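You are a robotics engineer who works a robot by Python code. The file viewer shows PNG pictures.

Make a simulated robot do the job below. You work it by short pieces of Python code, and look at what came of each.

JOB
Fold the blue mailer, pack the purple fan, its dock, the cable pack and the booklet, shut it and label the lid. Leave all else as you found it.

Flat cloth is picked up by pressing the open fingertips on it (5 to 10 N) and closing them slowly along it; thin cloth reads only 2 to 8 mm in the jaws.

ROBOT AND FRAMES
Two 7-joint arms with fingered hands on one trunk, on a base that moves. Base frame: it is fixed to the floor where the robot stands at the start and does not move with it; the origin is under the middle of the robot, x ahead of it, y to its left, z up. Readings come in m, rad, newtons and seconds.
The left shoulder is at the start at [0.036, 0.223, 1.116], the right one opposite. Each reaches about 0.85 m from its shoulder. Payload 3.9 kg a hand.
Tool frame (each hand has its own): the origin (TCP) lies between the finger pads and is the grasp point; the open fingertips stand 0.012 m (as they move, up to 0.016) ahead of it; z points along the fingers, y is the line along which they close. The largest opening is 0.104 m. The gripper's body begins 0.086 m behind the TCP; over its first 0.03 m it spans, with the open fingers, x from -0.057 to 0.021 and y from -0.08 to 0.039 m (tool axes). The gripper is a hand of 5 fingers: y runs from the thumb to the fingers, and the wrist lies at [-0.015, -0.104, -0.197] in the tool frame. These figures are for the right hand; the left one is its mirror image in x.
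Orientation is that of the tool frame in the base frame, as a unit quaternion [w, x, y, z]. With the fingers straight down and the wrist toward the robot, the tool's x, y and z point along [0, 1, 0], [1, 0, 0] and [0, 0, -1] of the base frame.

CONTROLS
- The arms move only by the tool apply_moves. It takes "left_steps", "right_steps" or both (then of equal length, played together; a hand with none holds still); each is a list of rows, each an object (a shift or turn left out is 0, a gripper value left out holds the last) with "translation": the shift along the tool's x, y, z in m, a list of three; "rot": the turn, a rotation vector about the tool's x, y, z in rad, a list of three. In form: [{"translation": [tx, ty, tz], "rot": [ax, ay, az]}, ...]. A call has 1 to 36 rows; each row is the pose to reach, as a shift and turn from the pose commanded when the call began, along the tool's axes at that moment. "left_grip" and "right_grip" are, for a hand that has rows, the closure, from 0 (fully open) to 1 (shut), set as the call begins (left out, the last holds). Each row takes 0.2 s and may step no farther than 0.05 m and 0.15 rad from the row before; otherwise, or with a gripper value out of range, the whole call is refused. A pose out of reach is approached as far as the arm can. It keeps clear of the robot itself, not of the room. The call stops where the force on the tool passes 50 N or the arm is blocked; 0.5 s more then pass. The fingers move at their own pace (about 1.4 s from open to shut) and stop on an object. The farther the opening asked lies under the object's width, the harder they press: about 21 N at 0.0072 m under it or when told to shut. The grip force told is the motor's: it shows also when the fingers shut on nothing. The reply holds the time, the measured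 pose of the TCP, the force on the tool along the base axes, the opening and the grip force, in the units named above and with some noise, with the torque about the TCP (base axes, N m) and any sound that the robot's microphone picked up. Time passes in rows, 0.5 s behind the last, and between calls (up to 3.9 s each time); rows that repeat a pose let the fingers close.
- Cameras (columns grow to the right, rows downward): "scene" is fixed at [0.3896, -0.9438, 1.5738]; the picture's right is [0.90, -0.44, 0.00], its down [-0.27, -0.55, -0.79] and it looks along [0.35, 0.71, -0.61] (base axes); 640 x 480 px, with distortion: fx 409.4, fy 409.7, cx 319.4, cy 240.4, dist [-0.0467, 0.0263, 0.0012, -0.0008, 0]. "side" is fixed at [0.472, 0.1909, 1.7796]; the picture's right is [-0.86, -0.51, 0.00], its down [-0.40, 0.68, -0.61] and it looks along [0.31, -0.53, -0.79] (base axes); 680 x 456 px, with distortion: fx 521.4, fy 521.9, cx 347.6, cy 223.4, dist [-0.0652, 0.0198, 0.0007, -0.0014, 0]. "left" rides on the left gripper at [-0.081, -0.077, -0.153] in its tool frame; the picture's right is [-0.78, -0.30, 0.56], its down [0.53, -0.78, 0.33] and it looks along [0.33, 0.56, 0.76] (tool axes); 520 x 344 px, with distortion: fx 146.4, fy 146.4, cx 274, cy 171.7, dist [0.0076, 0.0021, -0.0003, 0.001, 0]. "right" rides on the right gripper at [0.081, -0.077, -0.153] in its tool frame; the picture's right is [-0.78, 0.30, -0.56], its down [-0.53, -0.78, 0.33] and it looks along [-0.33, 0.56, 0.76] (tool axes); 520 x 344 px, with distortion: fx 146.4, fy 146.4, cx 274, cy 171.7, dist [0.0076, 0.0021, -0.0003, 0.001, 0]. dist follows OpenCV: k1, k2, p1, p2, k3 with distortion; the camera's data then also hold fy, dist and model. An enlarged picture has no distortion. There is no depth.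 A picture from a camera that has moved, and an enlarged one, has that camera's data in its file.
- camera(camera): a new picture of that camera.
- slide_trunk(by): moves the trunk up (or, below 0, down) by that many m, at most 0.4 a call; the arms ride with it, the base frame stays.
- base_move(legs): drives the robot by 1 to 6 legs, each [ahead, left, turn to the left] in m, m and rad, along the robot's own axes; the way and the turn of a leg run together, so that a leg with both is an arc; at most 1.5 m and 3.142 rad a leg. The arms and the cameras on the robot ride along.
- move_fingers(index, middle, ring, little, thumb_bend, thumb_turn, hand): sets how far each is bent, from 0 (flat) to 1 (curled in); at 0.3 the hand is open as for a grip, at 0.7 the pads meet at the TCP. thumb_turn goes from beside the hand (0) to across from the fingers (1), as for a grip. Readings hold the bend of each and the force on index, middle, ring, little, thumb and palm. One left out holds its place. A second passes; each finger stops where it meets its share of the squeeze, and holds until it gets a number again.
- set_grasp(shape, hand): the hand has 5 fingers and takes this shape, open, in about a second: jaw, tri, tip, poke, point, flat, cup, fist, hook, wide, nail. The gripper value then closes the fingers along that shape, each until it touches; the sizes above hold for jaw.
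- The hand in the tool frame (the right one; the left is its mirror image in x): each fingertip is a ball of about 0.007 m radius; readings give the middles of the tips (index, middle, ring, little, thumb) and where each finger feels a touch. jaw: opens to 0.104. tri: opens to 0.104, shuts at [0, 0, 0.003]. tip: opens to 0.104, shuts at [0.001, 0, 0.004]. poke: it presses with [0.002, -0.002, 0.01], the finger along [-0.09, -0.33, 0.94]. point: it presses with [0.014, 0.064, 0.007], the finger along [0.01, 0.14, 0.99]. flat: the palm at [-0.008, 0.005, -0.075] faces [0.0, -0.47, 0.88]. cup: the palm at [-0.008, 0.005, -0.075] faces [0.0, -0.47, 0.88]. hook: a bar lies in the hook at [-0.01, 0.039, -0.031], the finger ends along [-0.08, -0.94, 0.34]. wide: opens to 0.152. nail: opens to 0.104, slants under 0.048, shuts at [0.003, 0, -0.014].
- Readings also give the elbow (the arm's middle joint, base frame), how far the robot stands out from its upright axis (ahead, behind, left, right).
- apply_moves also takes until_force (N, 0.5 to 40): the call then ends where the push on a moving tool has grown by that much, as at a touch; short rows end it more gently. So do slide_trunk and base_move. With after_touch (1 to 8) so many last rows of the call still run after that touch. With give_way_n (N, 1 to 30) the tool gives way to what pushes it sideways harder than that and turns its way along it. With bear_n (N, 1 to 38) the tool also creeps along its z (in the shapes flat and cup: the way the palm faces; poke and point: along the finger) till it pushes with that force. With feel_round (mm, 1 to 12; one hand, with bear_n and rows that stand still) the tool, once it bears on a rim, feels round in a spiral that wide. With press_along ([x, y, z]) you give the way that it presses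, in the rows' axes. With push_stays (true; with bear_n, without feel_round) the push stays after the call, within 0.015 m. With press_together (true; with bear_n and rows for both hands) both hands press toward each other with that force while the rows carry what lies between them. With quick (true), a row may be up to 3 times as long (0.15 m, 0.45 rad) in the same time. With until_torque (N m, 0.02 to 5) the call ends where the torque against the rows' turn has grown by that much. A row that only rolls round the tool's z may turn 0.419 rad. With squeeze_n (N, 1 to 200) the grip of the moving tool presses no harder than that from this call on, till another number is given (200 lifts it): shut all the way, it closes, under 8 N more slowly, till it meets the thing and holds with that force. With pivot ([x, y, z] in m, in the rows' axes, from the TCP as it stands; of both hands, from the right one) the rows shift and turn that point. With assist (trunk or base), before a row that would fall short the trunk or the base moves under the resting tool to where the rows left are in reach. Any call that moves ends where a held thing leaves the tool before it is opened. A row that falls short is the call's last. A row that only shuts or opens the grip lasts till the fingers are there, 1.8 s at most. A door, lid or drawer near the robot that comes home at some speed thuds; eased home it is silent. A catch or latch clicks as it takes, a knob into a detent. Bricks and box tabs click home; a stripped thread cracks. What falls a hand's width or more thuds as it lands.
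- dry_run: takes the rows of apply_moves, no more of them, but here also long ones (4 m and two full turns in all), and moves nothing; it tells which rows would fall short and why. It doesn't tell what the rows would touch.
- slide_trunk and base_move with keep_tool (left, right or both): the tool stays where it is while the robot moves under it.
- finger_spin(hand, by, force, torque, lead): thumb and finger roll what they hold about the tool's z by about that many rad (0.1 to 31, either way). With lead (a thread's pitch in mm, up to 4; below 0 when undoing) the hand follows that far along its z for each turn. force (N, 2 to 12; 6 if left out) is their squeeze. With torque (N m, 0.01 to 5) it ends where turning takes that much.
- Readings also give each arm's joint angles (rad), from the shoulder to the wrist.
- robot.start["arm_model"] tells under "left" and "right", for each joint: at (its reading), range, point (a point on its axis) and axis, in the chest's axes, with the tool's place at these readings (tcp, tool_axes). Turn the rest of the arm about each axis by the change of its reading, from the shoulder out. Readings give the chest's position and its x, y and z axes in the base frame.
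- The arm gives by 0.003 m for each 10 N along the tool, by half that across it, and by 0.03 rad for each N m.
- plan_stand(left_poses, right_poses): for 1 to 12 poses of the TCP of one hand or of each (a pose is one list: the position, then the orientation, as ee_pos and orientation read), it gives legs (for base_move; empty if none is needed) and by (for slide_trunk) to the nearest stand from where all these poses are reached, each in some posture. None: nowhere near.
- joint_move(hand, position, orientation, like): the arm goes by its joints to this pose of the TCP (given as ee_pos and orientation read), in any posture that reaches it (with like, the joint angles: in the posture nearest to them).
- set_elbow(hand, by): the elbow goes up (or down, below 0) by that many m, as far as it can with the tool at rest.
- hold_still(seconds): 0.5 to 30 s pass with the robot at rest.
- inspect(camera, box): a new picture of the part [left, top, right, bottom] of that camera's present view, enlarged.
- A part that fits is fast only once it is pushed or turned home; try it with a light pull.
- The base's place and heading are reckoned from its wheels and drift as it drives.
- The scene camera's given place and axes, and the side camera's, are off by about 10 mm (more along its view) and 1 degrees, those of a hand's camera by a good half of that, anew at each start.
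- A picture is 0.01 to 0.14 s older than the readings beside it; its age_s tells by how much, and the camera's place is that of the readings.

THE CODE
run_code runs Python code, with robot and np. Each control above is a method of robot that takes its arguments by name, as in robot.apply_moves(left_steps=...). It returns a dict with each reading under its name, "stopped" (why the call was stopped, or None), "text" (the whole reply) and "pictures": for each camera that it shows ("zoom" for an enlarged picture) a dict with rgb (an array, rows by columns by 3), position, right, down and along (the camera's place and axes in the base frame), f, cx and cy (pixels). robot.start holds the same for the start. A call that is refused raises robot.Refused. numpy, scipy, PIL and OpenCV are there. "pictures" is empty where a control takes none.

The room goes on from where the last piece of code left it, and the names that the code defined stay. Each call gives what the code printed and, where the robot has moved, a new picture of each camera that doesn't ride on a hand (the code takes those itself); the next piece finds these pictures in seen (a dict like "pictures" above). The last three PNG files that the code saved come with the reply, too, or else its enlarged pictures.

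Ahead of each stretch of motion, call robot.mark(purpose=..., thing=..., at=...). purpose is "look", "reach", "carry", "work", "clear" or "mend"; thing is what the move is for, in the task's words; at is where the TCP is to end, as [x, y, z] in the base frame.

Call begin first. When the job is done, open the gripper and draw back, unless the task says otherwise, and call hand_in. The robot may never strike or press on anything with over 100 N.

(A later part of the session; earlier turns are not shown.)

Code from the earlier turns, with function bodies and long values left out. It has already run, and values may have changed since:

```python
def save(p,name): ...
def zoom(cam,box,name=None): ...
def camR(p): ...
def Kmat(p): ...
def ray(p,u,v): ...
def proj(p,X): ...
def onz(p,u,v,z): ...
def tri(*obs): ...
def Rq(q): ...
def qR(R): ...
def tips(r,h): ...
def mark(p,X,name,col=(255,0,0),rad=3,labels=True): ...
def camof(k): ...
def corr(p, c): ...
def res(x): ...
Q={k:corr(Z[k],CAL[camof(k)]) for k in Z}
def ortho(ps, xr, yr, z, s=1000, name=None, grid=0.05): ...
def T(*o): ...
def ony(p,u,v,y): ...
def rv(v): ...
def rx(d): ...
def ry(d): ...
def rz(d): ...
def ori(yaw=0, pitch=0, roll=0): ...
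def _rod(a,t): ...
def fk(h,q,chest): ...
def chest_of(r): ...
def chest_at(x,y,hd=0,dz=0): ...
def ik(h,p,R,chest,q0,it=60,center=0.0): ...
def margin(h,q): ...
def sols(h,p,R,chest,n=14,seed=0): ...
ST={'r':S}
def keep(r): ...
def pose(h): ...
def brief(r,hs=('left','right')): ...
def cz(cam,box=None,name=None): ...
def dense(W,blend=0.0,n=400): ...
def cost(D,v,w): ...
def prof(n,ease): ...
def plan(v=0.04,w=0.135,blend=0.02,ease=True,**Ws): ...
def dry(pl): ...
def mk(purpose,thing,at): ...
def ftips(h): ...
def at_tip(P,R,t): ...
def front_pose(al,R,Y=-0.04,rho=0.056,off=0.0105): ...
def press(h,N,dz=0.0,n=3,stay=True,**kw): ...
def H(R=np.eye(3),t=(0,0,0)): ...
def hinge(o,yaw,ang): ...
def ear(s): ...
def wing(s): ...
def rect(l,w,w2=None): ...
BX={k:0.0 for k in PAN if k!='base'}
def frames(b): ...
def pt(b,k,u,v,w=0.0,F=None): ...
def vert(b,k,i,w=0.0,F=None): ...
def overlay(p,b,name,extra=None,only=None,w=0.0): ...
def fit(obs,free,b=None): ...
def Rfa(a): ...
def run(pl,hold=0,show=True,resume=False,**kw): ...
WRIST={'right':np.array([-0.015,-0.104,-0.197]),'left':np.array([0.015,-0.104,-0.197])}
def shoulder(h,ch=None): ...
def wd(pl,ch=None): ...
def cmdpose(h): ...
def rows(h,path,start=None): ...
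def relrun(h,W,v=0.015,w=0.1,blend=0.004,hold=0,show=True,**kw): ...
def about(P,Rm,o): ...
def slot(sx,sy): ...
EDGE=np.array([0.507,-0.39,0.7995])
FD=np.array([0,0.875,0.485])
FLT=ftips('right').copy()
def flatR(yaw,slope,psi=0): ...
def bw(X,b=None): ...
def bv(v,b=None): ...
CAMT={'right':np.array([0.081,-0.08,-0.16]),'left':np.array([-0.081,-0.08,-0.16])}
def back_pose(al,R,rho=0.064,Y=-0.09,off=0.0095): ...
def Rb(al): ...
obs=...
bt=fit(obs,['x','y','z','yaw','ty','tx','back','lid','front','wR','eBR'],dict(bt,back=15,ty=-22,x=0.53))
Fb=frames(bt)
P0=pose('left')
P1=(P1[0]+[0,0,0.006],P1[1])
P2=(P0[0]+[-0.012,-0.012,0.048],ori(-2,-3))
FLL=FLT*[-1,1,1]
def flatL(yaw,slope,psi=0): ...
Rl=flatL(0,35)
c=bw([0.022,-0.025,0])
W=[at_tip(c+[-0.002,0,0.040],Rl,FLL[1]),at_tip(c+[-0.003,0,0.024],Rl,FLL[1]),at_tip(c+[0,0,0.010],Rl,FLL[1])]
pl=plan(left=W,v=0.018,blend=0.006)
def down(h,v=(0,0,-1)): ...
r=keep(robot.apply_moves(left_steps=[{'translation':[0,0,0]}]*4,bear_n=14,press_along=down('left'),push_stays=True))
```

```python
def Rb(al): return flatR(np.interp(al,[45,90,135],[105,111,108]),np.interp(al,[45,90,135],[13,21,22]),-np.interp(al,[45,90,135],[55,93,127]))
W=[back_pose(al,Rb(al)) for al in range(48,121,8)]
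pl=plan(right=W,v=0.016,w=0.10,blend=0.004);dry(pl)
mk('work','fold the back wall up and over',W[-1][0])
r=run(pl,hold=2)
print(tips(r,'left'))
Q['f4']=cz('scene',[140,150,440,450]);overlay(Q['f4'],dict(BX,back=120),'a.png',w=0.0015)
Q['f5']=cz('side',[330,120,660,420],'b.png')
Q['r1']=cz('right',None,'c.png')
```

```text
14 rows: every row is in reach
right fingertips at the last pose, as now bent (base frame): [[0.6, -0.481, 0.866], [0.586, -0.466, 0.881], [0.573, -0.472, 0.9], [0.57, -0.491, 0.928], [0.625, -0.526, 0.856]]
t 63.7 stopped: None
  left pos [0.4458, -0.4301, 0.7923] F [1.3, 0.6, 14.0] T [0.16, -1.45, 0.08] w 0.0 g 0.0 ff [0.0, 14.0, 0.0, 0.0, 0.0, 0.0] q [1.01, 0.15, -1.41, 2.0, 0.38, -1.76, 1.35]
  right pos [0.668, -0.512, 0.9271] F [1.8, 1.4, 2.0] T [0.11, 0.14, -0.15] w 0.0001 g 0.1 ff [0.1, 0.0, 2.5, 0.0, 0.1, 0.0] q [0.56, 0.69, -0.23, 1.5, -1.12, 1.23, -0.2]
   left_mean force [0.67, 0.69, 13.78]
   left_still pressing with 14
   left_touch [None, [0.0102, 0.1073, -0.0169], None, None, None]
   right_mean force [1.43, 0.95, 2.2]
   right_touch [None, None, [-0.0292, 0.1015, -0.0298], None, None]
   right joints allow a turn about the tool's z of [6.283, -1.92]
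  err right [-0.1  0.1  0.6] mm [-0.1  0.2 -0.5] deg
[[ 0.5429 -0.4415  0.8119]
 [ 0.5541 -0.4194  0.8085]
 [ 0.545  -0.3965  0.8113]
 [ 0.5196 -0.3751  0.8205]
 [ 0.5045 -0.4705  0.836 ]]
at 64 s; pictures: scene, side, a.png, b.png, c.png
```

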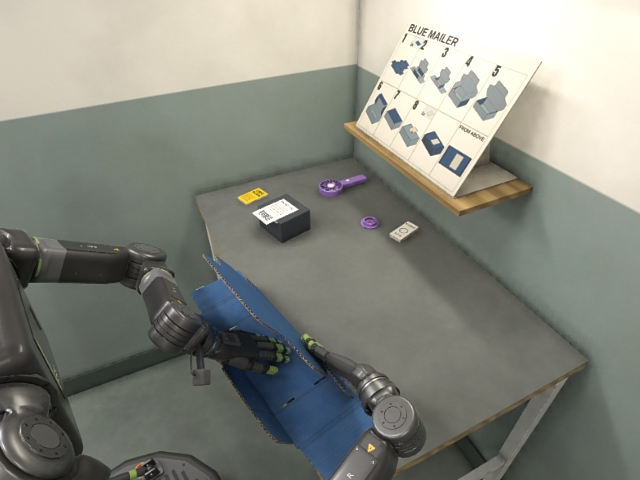

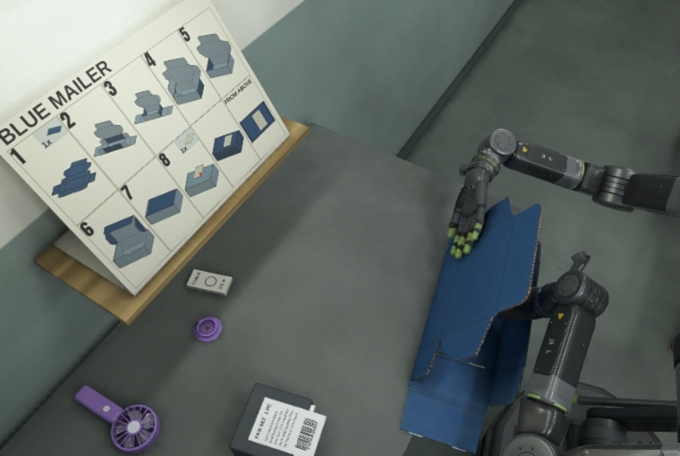

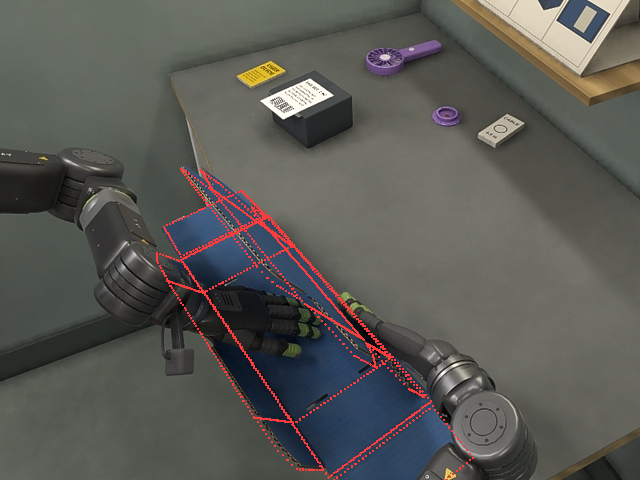

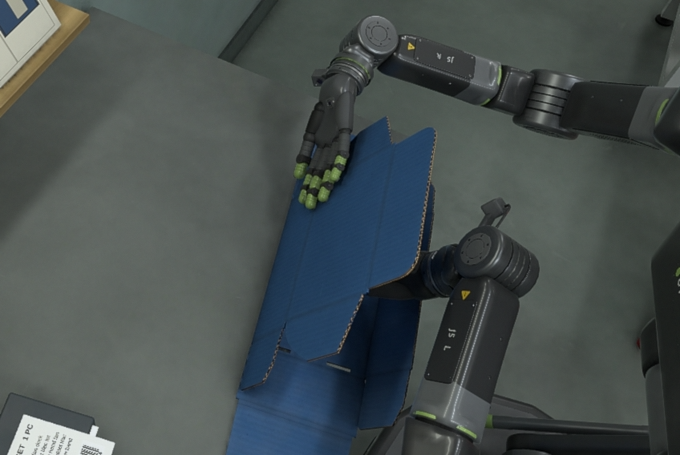

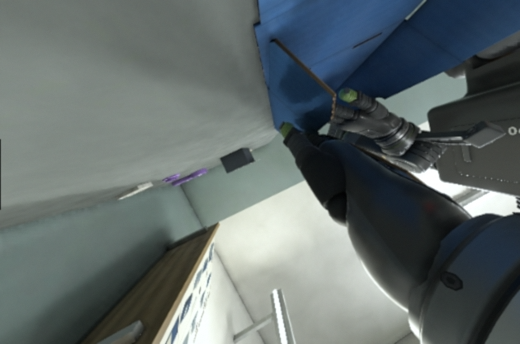

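```python
W=[back_pose(al,Rb(al)) for al in range(124,141,4)]
pl=plan(right=W,v=0.006,w=0.10,blend=0.002)
mk('work','over-fold the back wall',W[-1][0])
r=run(pl,until_force=4.5)
for s_ in (1.0,2.0):
    r=keep(robot.hold_still(seconds=s_));print(r['t'],r['right_mean force'],r['right_finger forces'],r['left_mean force'],r['right_ee_pos'])
Q['f4']=cz('scene',[140,180,440,480]);overlay(Q['f4'],dict(BX,back=135),'a.png',w=0.0015)
Q['f5']=cz('side',[330,120,660,420],'b.png')
Q['r1']=cz('right',[230,10,430,150]);overlay(Q['r1'],dict(BX,back=135),'c.png',only=['eBR','back','base','oR'])
```

```text
t 65.8 stopped: None
  left pos [0.4459, -0.4306, 0.7927] F [2.0, 1.9, 13.2] T [0.15, -1.45, 0.1] w 0.0 g 0.0 ff [0.0, 13.6, 0.1, 0.1, 0.1, 0.1] q [1.01, 0.15, -1.41, 2.0, 0.38, -1.76, 1.35]
  right pos [0.6365, -0.5162, 0.9256] F [2.8, 0.0, 1.2] T [0.02, 0.02, -0.04] w 0.0001 g 0.0 ff [0.0, 0.8, 2.2, 0.0, 0.0, 0.1] q [0.44, 0.66, -0.14, 1.55, -1.08, 1.28, -0.43]
   left_still pressing with 14
   left_touch [None, [0.0105, 0.1067, -0.0159], None, None, None]
   right_touch [None, [-0.0088, 0.1068, -0.0203], [-0.0307, 0.0916, -0.0418], None, None]
   right joints allow a turn about the tool's z of [6.283, -4.538]
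  err right [ 0.3 -0.1  1.5] mm [0.2 0.2 0.1] deg
66.8 [3.95, 0.81, 2.92] [0.0, 7.4, 0.0, 0.0, 0.0, 0.1] [2.95, 1.06, 13.99] [0.6389, -0.5158, 0.9275]
68.8 [3.57, 1.86, 2.53] [0.1, 6.8, 0.0, 0.0, 0.0, 0.0] [2.16, 0.93, 13.78] [0.6379, -0.5154, 0.9275]
at 69 s; pictures: scene, side, a.png, b.png, c.png
```

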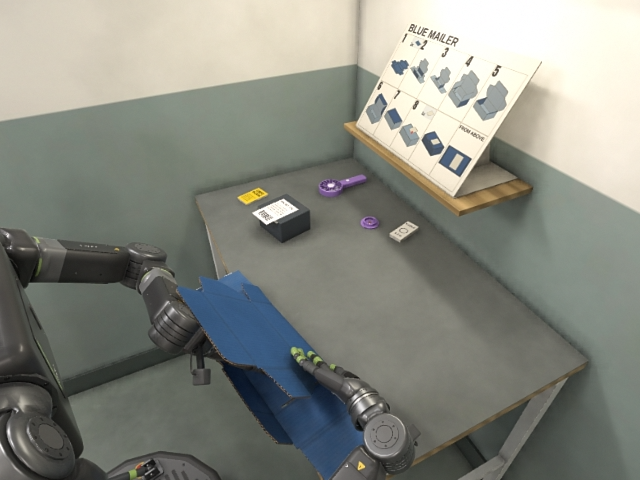

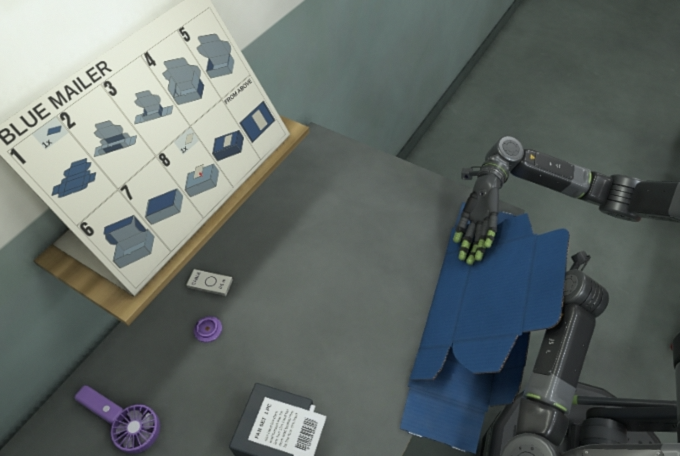

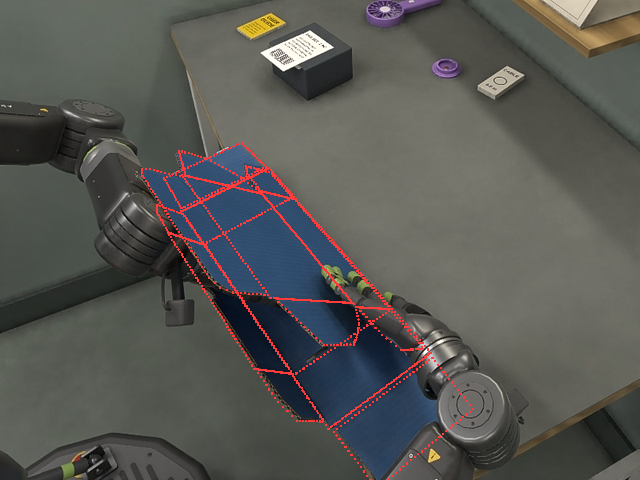

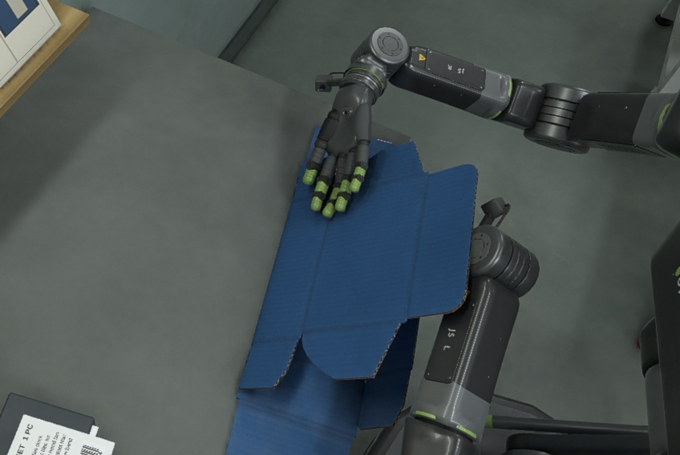

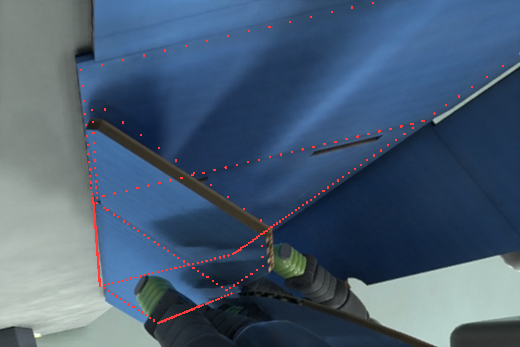

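```python
W=[back_pose(al,Rb(al)) for al in range(132,95,-6)]
mk('work','ease off the back wall',W[-1][0])
r=run(plan(right=W,v=0.016,w=0.10,blend=0.003),hold=2)
Q['f4']=cz('scene',[140,150,440,450]);overlay(Q['f4'],dict(BX,back=96),'a.png',w=0.0015)
Q['f5']=cz('side',[330,120,660,420]);overlay(Q['f5'],dict(BX,back=96),'b.png',w=0.0015)
```

```text
t 71.5 stopped: None
  left pos [0.4461, -0.4311, 0.7936] F [0.1, -0.3, 13.4] T [0.11, -1.46, 0.09] w 0.0 g 0.0 ff [0.0, 13.7, 0.1, 0.0, 0.1, 0.0] q [1.01, 0.15, -1.41, 2.0, 0.38, -1.76, 1.35]
  right pos [0.7098, -0.5077, 0.9099] F [0.1, -1.2, 0.6] T [-0.03, -0.02, -0.02] w 0.0001 g 0.1 ff [0.1, 0.4, 0.0, 0.0, 0.0, 0.1] q [0.74, 0.68, -0.36, 1.34, -1.2, 1.25, 0.1]
   left_mean force [0.68, 0.41, 13.89]
   left_still pressing with 14
   left_touch [None, [0.0108, 0.1059, -0.0142], None, None, None]
   right_mean force [0.96, 0.29, -0.21]
   right_touch [None, [-0.0115, 0.0808, -0.0611], None, None, None]
   right joints allow a turn about the tool's z of [5.934, -1.92]
  err right [ 1.4  0.7 -0.8] mm [-0.1 -0.1 -0.1] deg
at 71 s; pictures: scene, side, a.png, b.png
```

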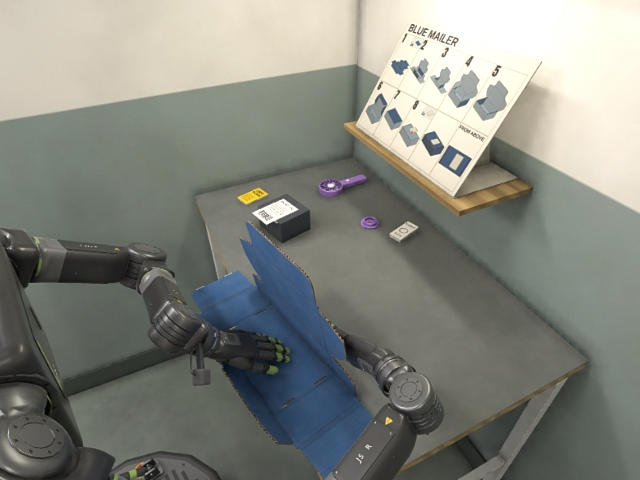

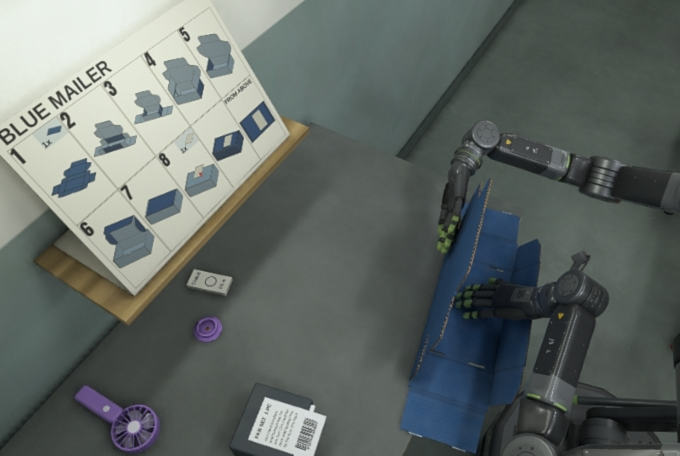

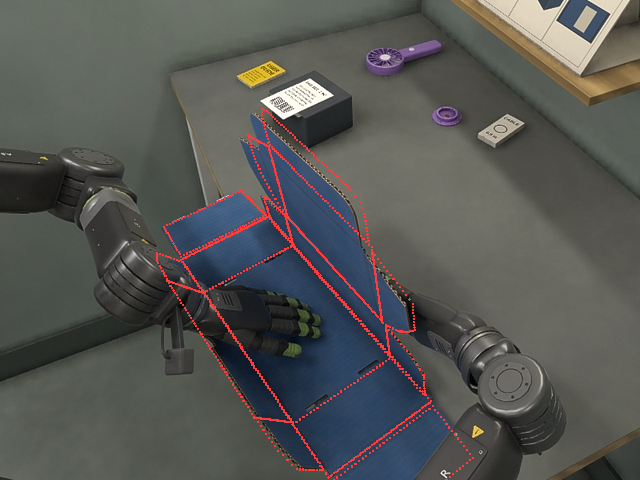

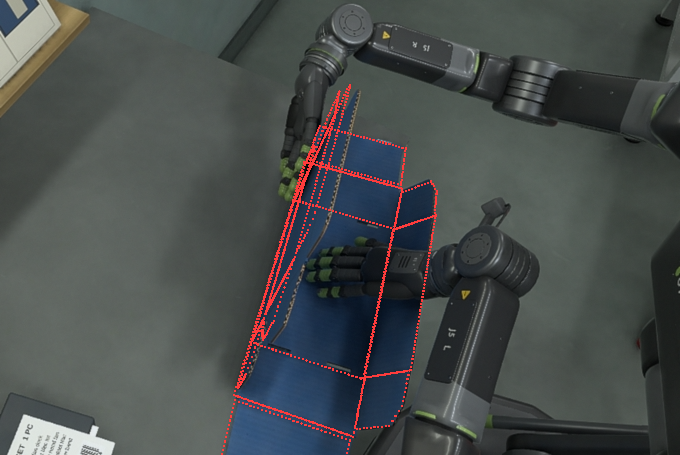

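```python
def on_panel(b,k,u,v,R,tps,lead=1,off=0.0095,use=None):
    # pose that puts tip 'lead' behind (outer side of) panel k at (u,v); the tips in 'use' stay off the panel
    F=frames(b)[k];n=-F[:3,2];C=(F@np.array([u,v,0,1.]))[:3];tp=np.array(tps)@R.T;p=C+off*n-tp[lead]
    use=[lead] if use is None else use
    return (p-n*(((p+tp[use]-C)@n).min()-off),R)
def inpanel(b,k,P): P=np.atleast_2d(P);return (np.linalg.inv(frames(b)[k])@np.c_[P,np.ones(len(P))].T).T[:,:3]
def Re(g): return flatR(BX['yaw']+np.interp(g,[0,45,135],[106,100,80]),25,-np.interp(g,[0,45,90],[82,88,90]))
pre=on_panel(dict(BX,back=68,eBR=0),'eBR',0.052,0.044,Re(0),FLT,off=0.014)
W=[back_pose(86,Rb(90)),(back_pose(72,Rb(86))[0]+bv([0,-0.035,-0.008]),Rb(86)),pre]
pl=plan(right=W,v=0.025,w=0.10,blend=0.006);dry(pl)
p,R=pre;print((p+FLT@R.T).round(3),p+R@CAMT['right'])
mk('reach','right back ear',pre[0])
r=run(pl)
Q['f4']=cz('scene',[140,150,440,450]);overlay(Q['f4'],dict(BX,back=82),'a.png',w=0.0015)
Q['f5']=cz('side',[330,120,660,420]);overlay(Q['f5'],dict(BX,back=82),'b.png',w=0.0015)
Q['r1']=cz('right',None);overlay(Q['r1'],dict(BX,back=82),'c.png')
```

```text
7 rows: every row is in reach
right fingertips at the last pose, as now bent (base frame): [[0.671, -0.572, 0.824], [0.66, -0.556, 0.84], [0.663, -0.552, 0.863], [0.673, -0.563, 0.894], [0.687, -0.622, 0.818]]
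[[ 0.672 -0.57   0.823]
 [ 0.663 -0.554  0.837]
 [ 0.665 -0.551  0.863]
 [ 0.677 -0.562  0.892]
 [ 0.687 -0.622  0.816]] [ 0.7313 -0.7937  0.8578]
t 73.4 stopped: None
  left pos [0.4464, -0.4311, 0.7935] F [1.7, 1.7, 14.4] T [0.16, -1.45, 0.06] w 0.0 g 0.0 ff [0.1, 13.6, 0.0, 0.0, 0.0, 0.0] q [1.01, 0.15, -1.41, 2.0, 0.38, -1.76, 1.35]
  right pos [0.7573, -0.6016, 0.8547] F [0.1, 0.0, 0.4] T [-0.01, -0.01, 0.02] w 0.0001 g 0.1 ff [0.0, 0.0, 0.0, 0.0, 0.0, 0.1] q [1.01, 0.67, -0.49, 0.77, -1.25, 1.55, -0.02]
   left_still pressing with 14
   left_touch [None, [0.0109, 0.1055, -0.0152], None, None, None]
   right joints allow a turn about the tool's z of [6.283, -2.443]
  err right [-1.5 -2.3 -0.7] mm [-0.1  0.2 -0. ] deg
at 73 s; pictures: scene, side, a.png, b.png, c.png
```

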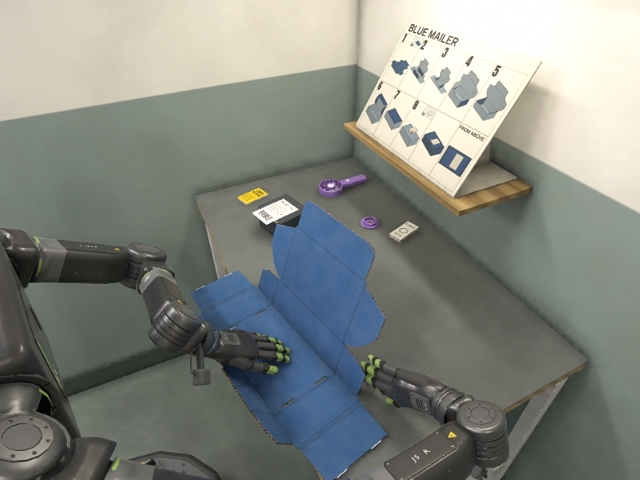

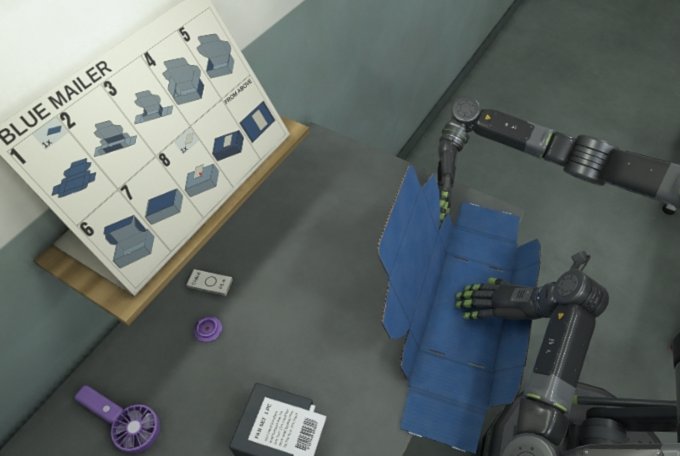

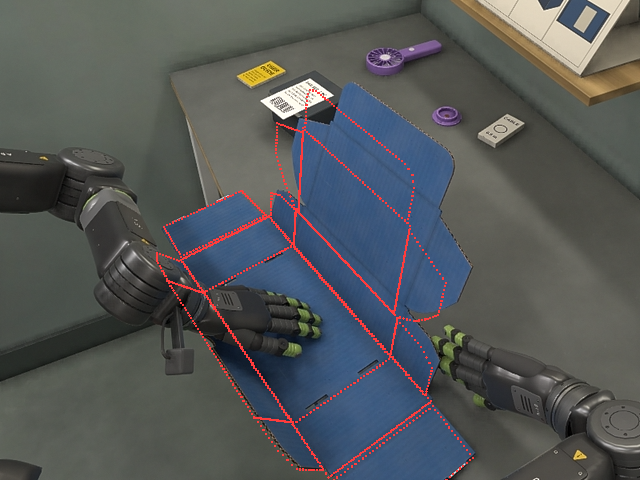

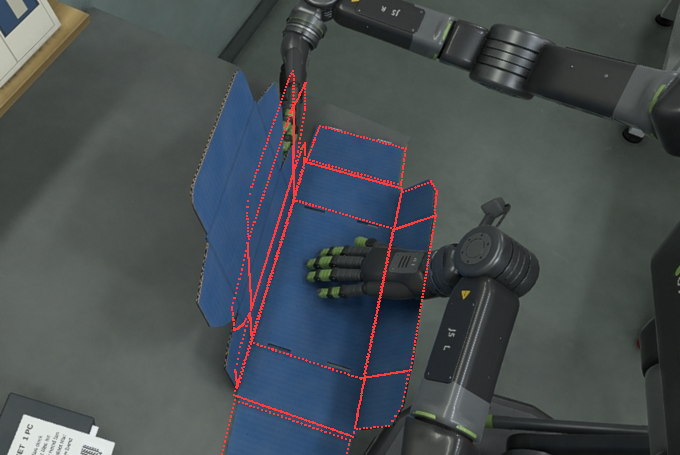

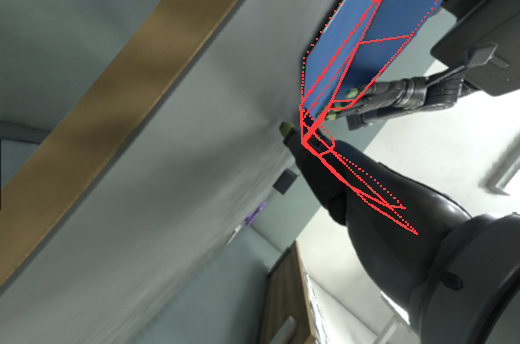

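```python
obs=[('f4','wR',5,472,267),('f4','lid',2,440,208),('f4','lid',1,329,118),('f4','iL',2,244,190),('f4','iL',1,163,228),('f4','iR',1,474,452),('f4','base',slot(1,-1),367,367),('f4','base',slot(-1,-1),318,402),
('f5','iR',1,318,125),('f5','iR',2,406,147),('f5','base',slot(1,1),279,348),('f5','base',slot(-1,1),338,367),('f5','wL',5,197,302),('f5','wR',5,273,83),('f5','eFR',3,432,180),('f5','eFL',3,391,424)]
bt=fit(obs,['x','y','yaw','back','lid','front'],dict(BX,back=70))
overlay(Q['f4'],bt,'a.png',w=0.0015);overlay(Q['f5'],bt,'b.png',w=0.0015)
cz('scene',[300,300,440,440],'c.png')
```

```text
{'x': 0.5266, 'y': -0.4001, 'yaw': 11.0, 'back': 69.5, 'lid': 1.2, 'front': 54.2} res mm [ 0.4  2.   0.3  6.2  2.6  5.2 -6.3  2.2  0.4 -0.7  0.7  3.9  1.7  1.1 -1.4  1.2 -1.7  2.9 -5.3  2.9 -2.3  0.6 -1.7  0.7 -0.2  0.6  0.9 -2.  -4.   2.4 -0.7
  3.6]
at 73 s; pictures: a.png, b.png, c.png
```

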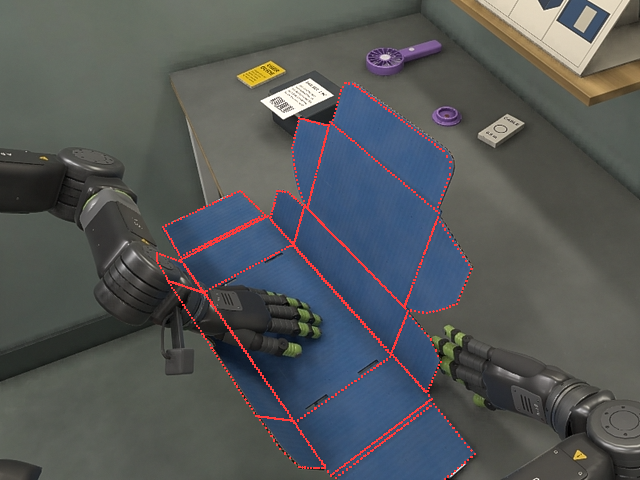

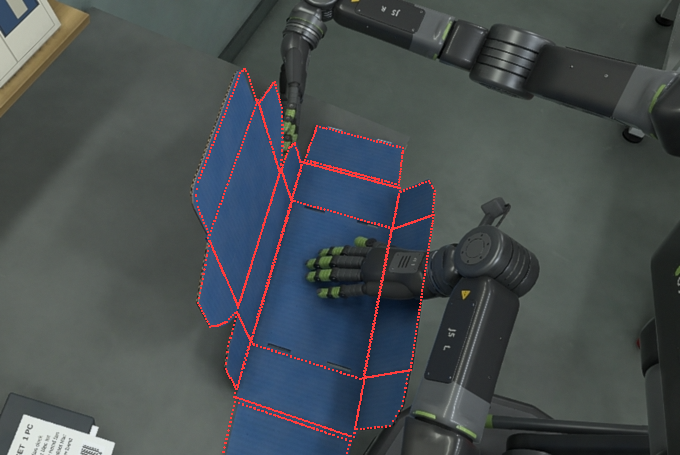

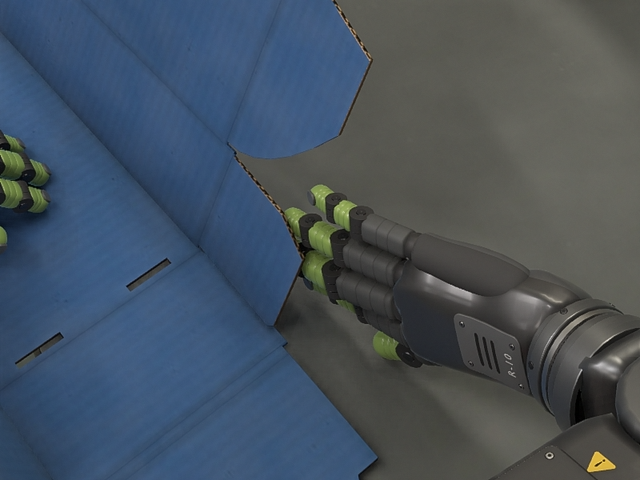

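```python
BX.update(x=0.5266,y=-0.4001,yaw=11.0,back=69.5,lid=1,front=54)
def Re(g): return flatR(BX['yaw']+np.interp(g,[0,45,135],[106,100,84]),24,-np.interp(g,[0,45,135],[82,88,98]))
def ear_b(g): return dict(BX,back=np.interp(g,[0,25,90,135],[72,81,79,77]),eBR=g)
GS=[0,12,24,36,48,60,72,84,96,108,120,132]
W=[on_panel(ear_b(g),'eBR',0.054,np.interp(g,[0,60],[0.042,0.036]),Re(g),FLT,lead=1,use=[0,1,2],off=0.009) for g in GS]
for g,(p,R) in zip(GS,W):
    P=np.r_[p+FLT@R.T,[p+R@CAMT['right']]]
    print(g,inpanel(ear_b(g),'eBR',P[:4]).round(3).tolist(),'z',P[:,2].round(3),'little in lid frame',inpanel(ear_b(g),'lid',P[3]).round(3))
pl=plan(right=W,v=0.014,w=0.10,blend=0.003);dry(pl)
```

```text
0 [[0.072, 0.031, -0.025], [0.054, 0.042, -0.014], [0.052, 0.067, -0.009], [0.066, 0.098, -0.01]] z [0.823 0.837 0.863 0.891 0.814 0.853] little in lid frame [[ 0.02  -0.189 -0.01 ]]
12 [[0.069, 0.029, -0.026], [0.054, 0.041, -0.013], [0.053, 0.066, -0.009], [0.066, 0.097, -0.014]] z [0.827 0.841 0.866 0.895 0.818 0.856] little in lid frame [[ 0.019 -0.191 -0.   ]]
24 [[0.067, 0.027, -0.027], [0.054, 0.04, -0.012], [0.054, 0.065, -0.009], [0.065, 0.096, -0.018]] z [0.828 0.842 0.868 0.897 0.819 0.857] little in lid frame [[ 0.018 -0.19   0.01 ]]
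36 [[0.063, 0.026, -0.03], [0.054, 0.038, -0.013], [0.055, 0.064, -0.009], [0.065, 0.094, -0.02]] z [0.829 0.843 0.869 0.898 0.82  0.856] little in lid frame [[ 0.017 -0.187  0.022]]
48 [[0.059, 0.025, -0.032], [0.054, 0.037, -0.013], [0.056, 0.063, -0.009], [0.065, 0.093, -0.021]] z [0.83  0.843 0.869 0.899 0.82  0.856] little in lid frame [[ 0.015 -0.182  0.034]]
60 [[0.055, 0.024, -0.032], [0.054, 0.036, -0.012], [0.058, 0.062, -0.009], [0.065, 0.091, -0.022]] z [0.83  0.844 0.87  0.899 0.821 0.856] little in lid frame [[ 0.014 -0.175  0.045]]
72 [[0.051, 0.024, -0.032], [0.054, 0.036, -0.012], [0.059, 0.061, -0.009], [0.064, 0.091, -0.023]] z [0.832 0.845 0.871 0.901 0.822 0.856] little in lid frame [[ 0.014 -0.165  0.054]]
84 [[0.048, 0.024, -0.03], [0.054, 0.036, -0.011], [0.06, 0.061, -0.009], [0.064, 0.091, -0.024]] z [0.833 0.847 0.872 0.902 0.823 0.857] little in lid frame [[ 0.014 -0.154  0.061]]
96 [[0.044, 0.024, -0.027], [0.054, 0.036, -0.009], [0.061, 0.061, -0.009], [0.063, 0.091, -0.025]] z [0.834 0.847 0.873 0.903 0.824 0.857] little in lid frame [[ 0.014 -0.141  0.065]]
108 [[0.041, 0.024, -0.024], [0.054, 0.036, -0.009], [0.062, 0.061, -0.01], [0.061, 0.09, -0.026]] z [0.834 0.848 0.873 0.903 0.825 0.857] little in lid frame [[ 0.013 -0.129  0.066]]
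120 [[0.038, 0.024, -0.021], [0.054, 0.036, -0.009], [0.062, 0.061, -0.012], [0.059, 0.09, -0.028]] z [0.834 0.847 0.873 0.903 0.825 0.856] little in lid frame [[ 0.013 -0.118  0.065]]
132 [[0.036, 0.025, -0.018], [0.054, 0.036, -0.009], [0.062, 0.06, -0.014], [0.057, 0.089, -0.03]] z [0.834 0.847 0.872 0.902 0.824 0.855] little in lid frame [[ 0.012 -0.108  0.062]]
12 rows: every row is in reach
right fingertips at the last pose, as now bent (base frame): [[0.593, -0.501, 0.835], [0.583, -0.483, 0.849], [0.581, -0.483, 0.872], [0.58, -0.497, 0.903], [0.597, -0.554, 0.826]]
at 73 s; pictures: scene, side
```

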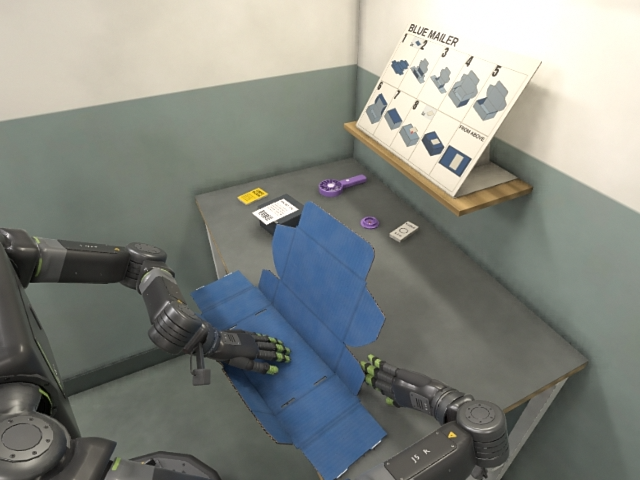

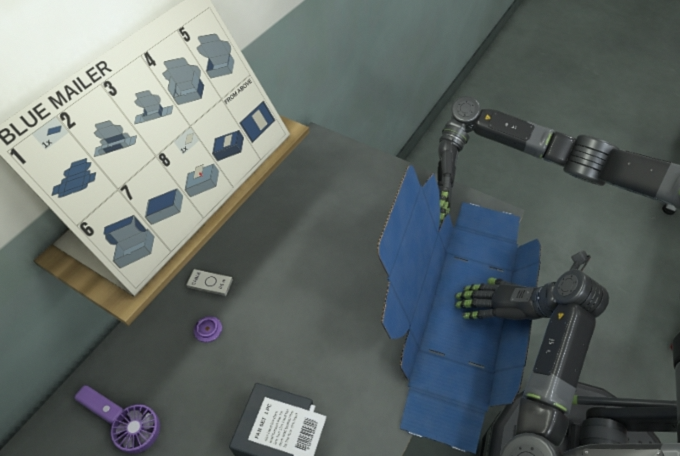

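```python
def earBR(g,off=0.009): return on_panel(ear_b(g),'eBR',0.050,np.interp(g,[0,60],[0.040,0.030]),Re(g),FLT,lead=1,use=[0,1,2],off=off)
W=[earBR(g) for g in GS+[135]]
mk('work','fold the right back ear in',W[-1][0])
r=run(plan(right=W,v=0.014,w=0.10,blend=0.003),hold=2)
Q['f4']=cz('scene',[240,270,440,450]);overlay(Q['f4'],ear_b(133),'a.png',w=0.0,only=['back','eBR','base','lid'])
Q['f5']=cz('side',[400,170,580,320]);overlay(Q['f5'],ear_b(133),'b.png',w=0.0,only=['back','eBR','base','lid'])
Q['r1']=cz('right',[200,30,400,200]);overlay(Q['r1'],ear_b(133),'c.png',only=['back','eBR','base'])
```

```text
t 77.6 stopped: None
  left pos [0.4462, -0.4311, 0.7937] F [2.8, -0.5, 14.7] T [0.16, -1.46, 0.02] w 0.0 g 0.2 ff [0.1, 13.8, 0.1, 0.1, 0.0, 0.0] q [1.01, 0.15, -1.41, 2.0, 0.38, -1.76, 1.35]
  right pos [0.6635, -0.5512, 0.8743] F [0.4, -1.1, 0.7] T [0.01, 0.09, 0.04] w 0.0001 g 0.0 ff [0.0, 0.7, 0.0, 0.1, 0.0, 0.0] q [0.35, 0.85, -0.25, 1.74, -1.3, 0.87, 0.26]
   left_mean force [1.62, 0.76, 13.7]
   left_still pressing with 14
   left_touch [None, [0.0111, 0.1062, -0.0155], None, None, None]
   right_mean force [-0.48, -0.39, 0.31]
   right_touch [None, [-0.0081, 0.1108, -0.0175], None, None, None]
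   right joints allow a turn about the tool's z of [2.967, -1.571]
  err right [ 1.3  2.7 -0. ] mm [-0.1 -0.1  0.4] deg
at 78 s; pictures: scene, side, a.png, b.png, c.png
```

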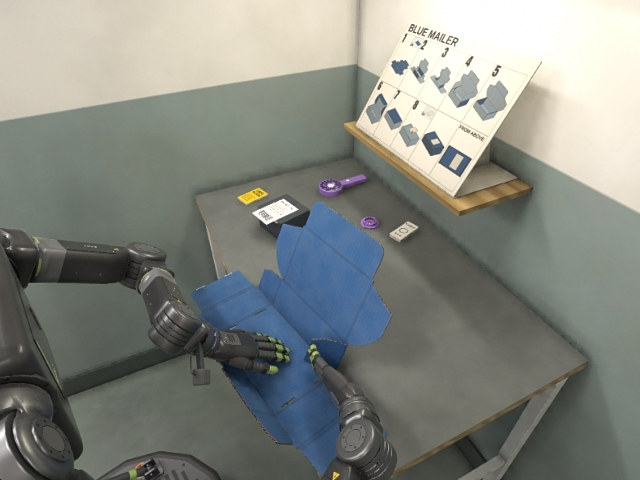

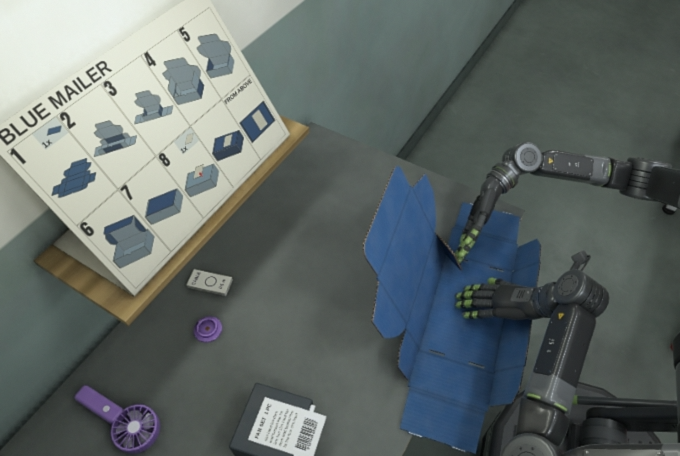

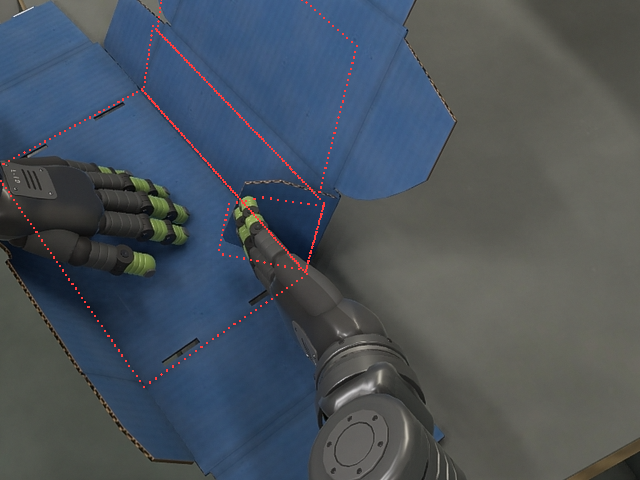

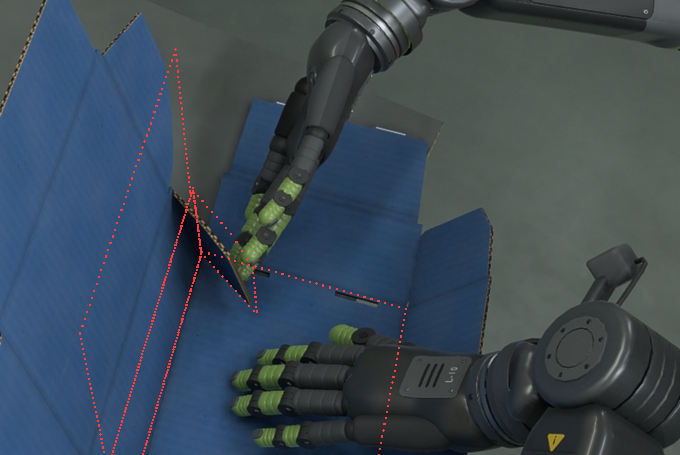

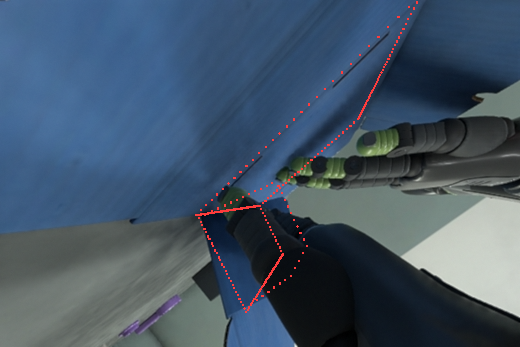

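```python
BX.update(back=67,eBR=65)
def Rfw(a): return flatR(BX['yaw']+58,np.interp(a,[50,135],[2,10]),-np.interp(a,[50,90,135],[105,85,52]))
def fw_pose(a,off=0.009): return on_panel(dict(BX,front=a),'front',0.054,0.062,Rfw(a),FLT,lead=1,use=[0,1,2],off=off)
def tp(X,R,i=1,T_=None): return at_tip(bw(X),R,(FLT if T_ is None else T_)[i])
WR=[tp([0.02,-0.15,0.048],flatR(BX['yaw']+86,24,-96)),tp([0.0,-0.215,0.058],flatR(BX['yaw']+84,20,-96)),tp([-0.085,-0.232,0.052],flatR(BX['yaw']+74,10,-100)),tp([-0.16,-0.19,0.04],flatR(BX['yaw']+64,2,-104)),tp([-0.15,-0.09,0.034],Rfw(50)),fw_pose(54,0.02)]
Rk=ori(BX['yaw']-28,0)
pl0=pose('left')
WL=[(pl0[0]+[0.004,0.004,0.03],pl0[1]),(bw([-0.012,0.035,0.062]),Rk)]
pl=plan(left=WL,right=WR,blend=0.012);wd(pl);dry(pl)
for p,R in pl['right']: print(inpanel(BX,'base',p+FLT[[1,3,4]]@R.T).round(3).tolist(),inpanel(BX,'base',p+R@CAMT['right']).round(3))
for a in (54,75,90,110,135):
    p,R=fw_pose(a);P=np.r_[p+FLT@R.T,[p+R@CAMT['right']]];print(a,inpanel(dict(BX,front=a),'front',P).round(3).tolist(),np.linalg.norm(p+R@WRIST['right']-shoulder('right')).round(3))
```

```text
left wrist dist [0.37 0.37 0.37 0.37 0.37 0.37 0.37 0.37 0.37 0.37 0.37 0.37 0.37 0.37]
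right wrist dist [0.44 0.45 0.45 0.46 0.45 0.44 0.42 0.4  0.38 0.36 0.34 0.32 0.31 0.31]
14 rows: every row is in reach
left fingertips at the last pose, as now bent (base frame): [[0.595, -0.406, 0.885], [0.611, -0.387, 0.88], [0.61, -0.364, 0.885], [0.593, -0.336, 0.896], [0.548, -0.421, 0.907]]
right fingertips at the last pose, as now bent (base frame): [[0.413, -0.5, 0.813], [0.409, -0.486, 0.833], [0.401, -0.493, 0.854], [0.388, -0.513, 0.877], [0.398, -0.544, 0.785]]
[[0.038, -0.108, 0.041], [0.034, -0.122, 0.096], [0.037, -0.179, 0.018]] [[-0.005 -0.354  0.05 ]]
[[0.026, -0.137, 0.046], [0.023, -0.151, 0.101], [0.025, -0.209, 0.023]] [[-0.016 -0.384  0.054]]
[[0.014, -0.171, 0.051], [0.011, -0.186, 0.106], [0.012, -0.241, 0.027]] [[-0.03  -0.417  0.054]]
[[0.003, -0.203, 0.056], [-0.0, -0.22, 0.111], [0.0, -0.273, 0.029]] [[-0.045 -0.448  0.05 ]]
[[-0.022, -0.219, 0.056], [-0.027, -0.239, 0.11], [-0.027, -0.287, 0.025]] [[-0.081 -0.461  0.036]]
[[-0.051, -0.225, 0.054], [-0.06, -0.247, 0.106], [-0.059, -0.291, 0.019]] [[-0.122 -0.462  0.019]]
[[-0.081, -0.229, 0.052], [-0.092, -0.254, 0.102], [-0.091, -0.293, 0.014]] [[-0.163 -0.46   0.001]]
[[-0.109, -0.218, 0.048], [-0.124, -0.244, 0.097], [-0.121, -0.279, 0.006]] [[-0.203 -0.441 -0.016]]
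[[-0.137, -0.203, 0.043], [-0.155, -0.23, 0.091], [-0.15, -0.262, -0.001]] [[-0.241 -0.417 -0.033]]
[[-0.158, -0.18, 0.04], [-0.18, -0.207, 0.085], [-0.173, -0.237, -0.007]] [[-0.272 -0.385 -0.047]]
[[-0.155, -0.142, 0.037], [-0.179, -0.168, 0.083], [-0.173, -0.198, -0.01]] [[-0.277 -0.343 -0.05 ]]
[[-0.151, -0.105, 0.035], [-0.176, -0.13, 0.08], [-0.171, -0.16, -0.012]] [[-0.28  -0.301 -0.053]]
[[-0.14, -0.075, 0.031], [-0.164, -0.1, 0.077], [-0.161, -0.13, -0.016]] [[-0.273 -0.269 -0.056]]
[[-0.131, -0.062, 0.028], [-0.154, -0.087, 0.074], [-0.153, -0.117, -0.019]] [[-0.265 -0.255 -0.058]]
54 [[0.039, 0.077, -0.025], [0.054, 0.062, -0.016], [0.079, 0.066, -0.009], [0.105, 0.087, -0.008], [0.029, 0.117, -0.061], [0.064, 0.255, -0.175]] 0.306
75 [[0.036, 0.076, -0.018], [0.054, 0.062, -0.01], [0.079, 0.068, -0.009], [0.104, 0.09, -0.014], [0.018, 0.113, -0.052], [0.022, 0.248, -0.175]] 0.283
90 [[0.035, 0.075, -0.014], [0.054, 0.062, -0.009], [0.079, 0.069, -0.011], [0.102, 0.092, -0.019], [0.01, 0.111, -0.046], [-0.009, 0.243, -0.17]] 0.275
110 [[0.033, 0.072, -0.012], [0.054, 0.062, -0.009], [0.078, 0.072, -0.014], [0.097, 0.097, -0.025], [0.001, 0.105, -0.041], [-0.047, 0.232, -0.163]] 0.271
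135 [[0.032, 0.07, -0.009], [0.054, 0.062, -0.01], [0.075, 0.075, -0.018], [0.089, 0.103, -0.03], [-0.008, 0.098, -0.031], [-0.09, 0.219, -0.14]] 0.281
at 78 s; pictures: scene, side
```

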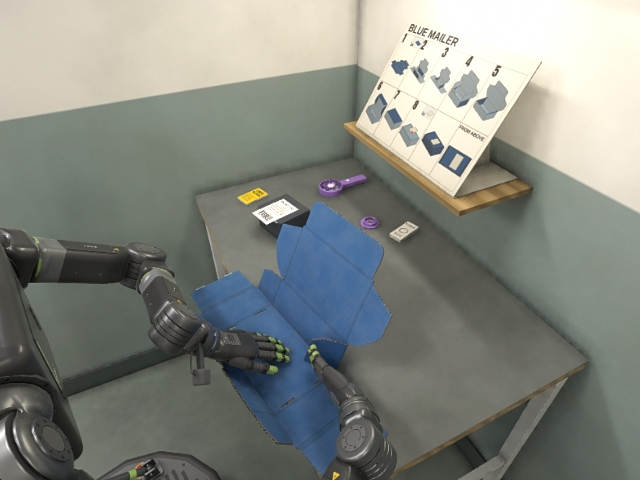

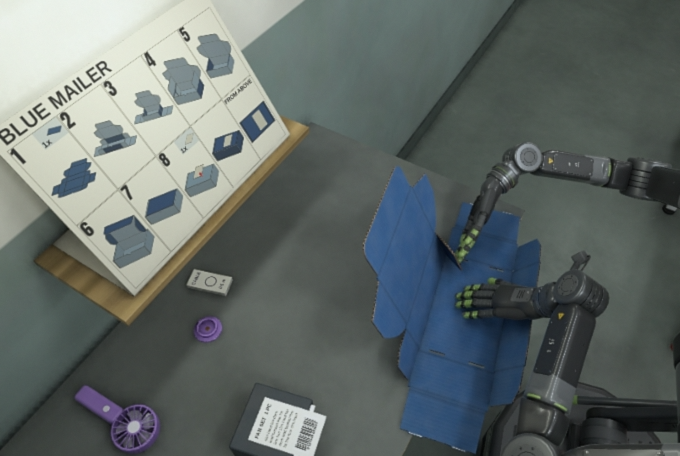

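```python
def Rfw(a): return flatR(BX['yaw']+65,np.interp(a,[50,135],[-3,6]),-np.interp(a,[50,90,135],[105,82,48]))
def fw_pose(a,off=0.009): return on_panel(dict(BX,front=a),'front',np.interp(a,[54,100],[0.046,0.056]),0.066,Rfw(a),FLT,lead=1,use=[0,1,2],off=off)
WR[-3:]=[tp([-0.16,-0.19,0.038],flatR(BX['yaw']+68,1,-104)),tp([-0.15,-0.095,0.028],Rfw(50)),fw_pose(54,0.02)]
pl=plan(left=WL,right=WR,blend=0.012)
mk('reach','front wall',WR[-1][0])
r=run(pl,resume=True)
assert not r['stopped']
r=keep(robot.set_grasp(shape='jaw',hand='left'))
Q['f4']=cz('scene',[180,230,420,480]);overlay(Q['f4'],BX,'a.png',w=0.0)
Q['f5']=cz('side',[370,160,640,420]);overlay(Q['f5'],BX,'b.png',w=0.0)
```

```text
t 81.2 stopped: None
  left pos [0.5064, -0.3669, 0.8615] F [-0.4, 0.7, -0.4] T [0.01, 0.0, 0.04] w 0.0 g 0.1 ff [0.0, 0.0, 0.0, 0.1, 0.1, 0.1] q [1.16, 0.37, -1.22, 2.01, 0.68, -1.51, 0.9]
  right pos [0.4598, -0.5865, 0.8248] F [-0.7, -0.4, 0.0] T [-0.01, -0.01, 0.04] w 0.0001 g 0.0 ff [0.1, 0.1, 0.0, 0.1, 0.1, 0.0] q [-0.6, 0.25, 0.26, 2.09, -0.92, 0.81, -0.48]
   left joints allow a turn about the tool's z of [3.665, -2.094]
   right joints allow a turn about the tool's z of [2.443, -0.524]
  err left [-1.7  1.1 -1.8] mm [ 0.3  0.6 -0.2] deg
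  err right [-2.2 -0.  -0.8] mm [ 0.2  0.1 -0.5] deg
at 83 s; pictures: scene, side, a.png, b.png
```

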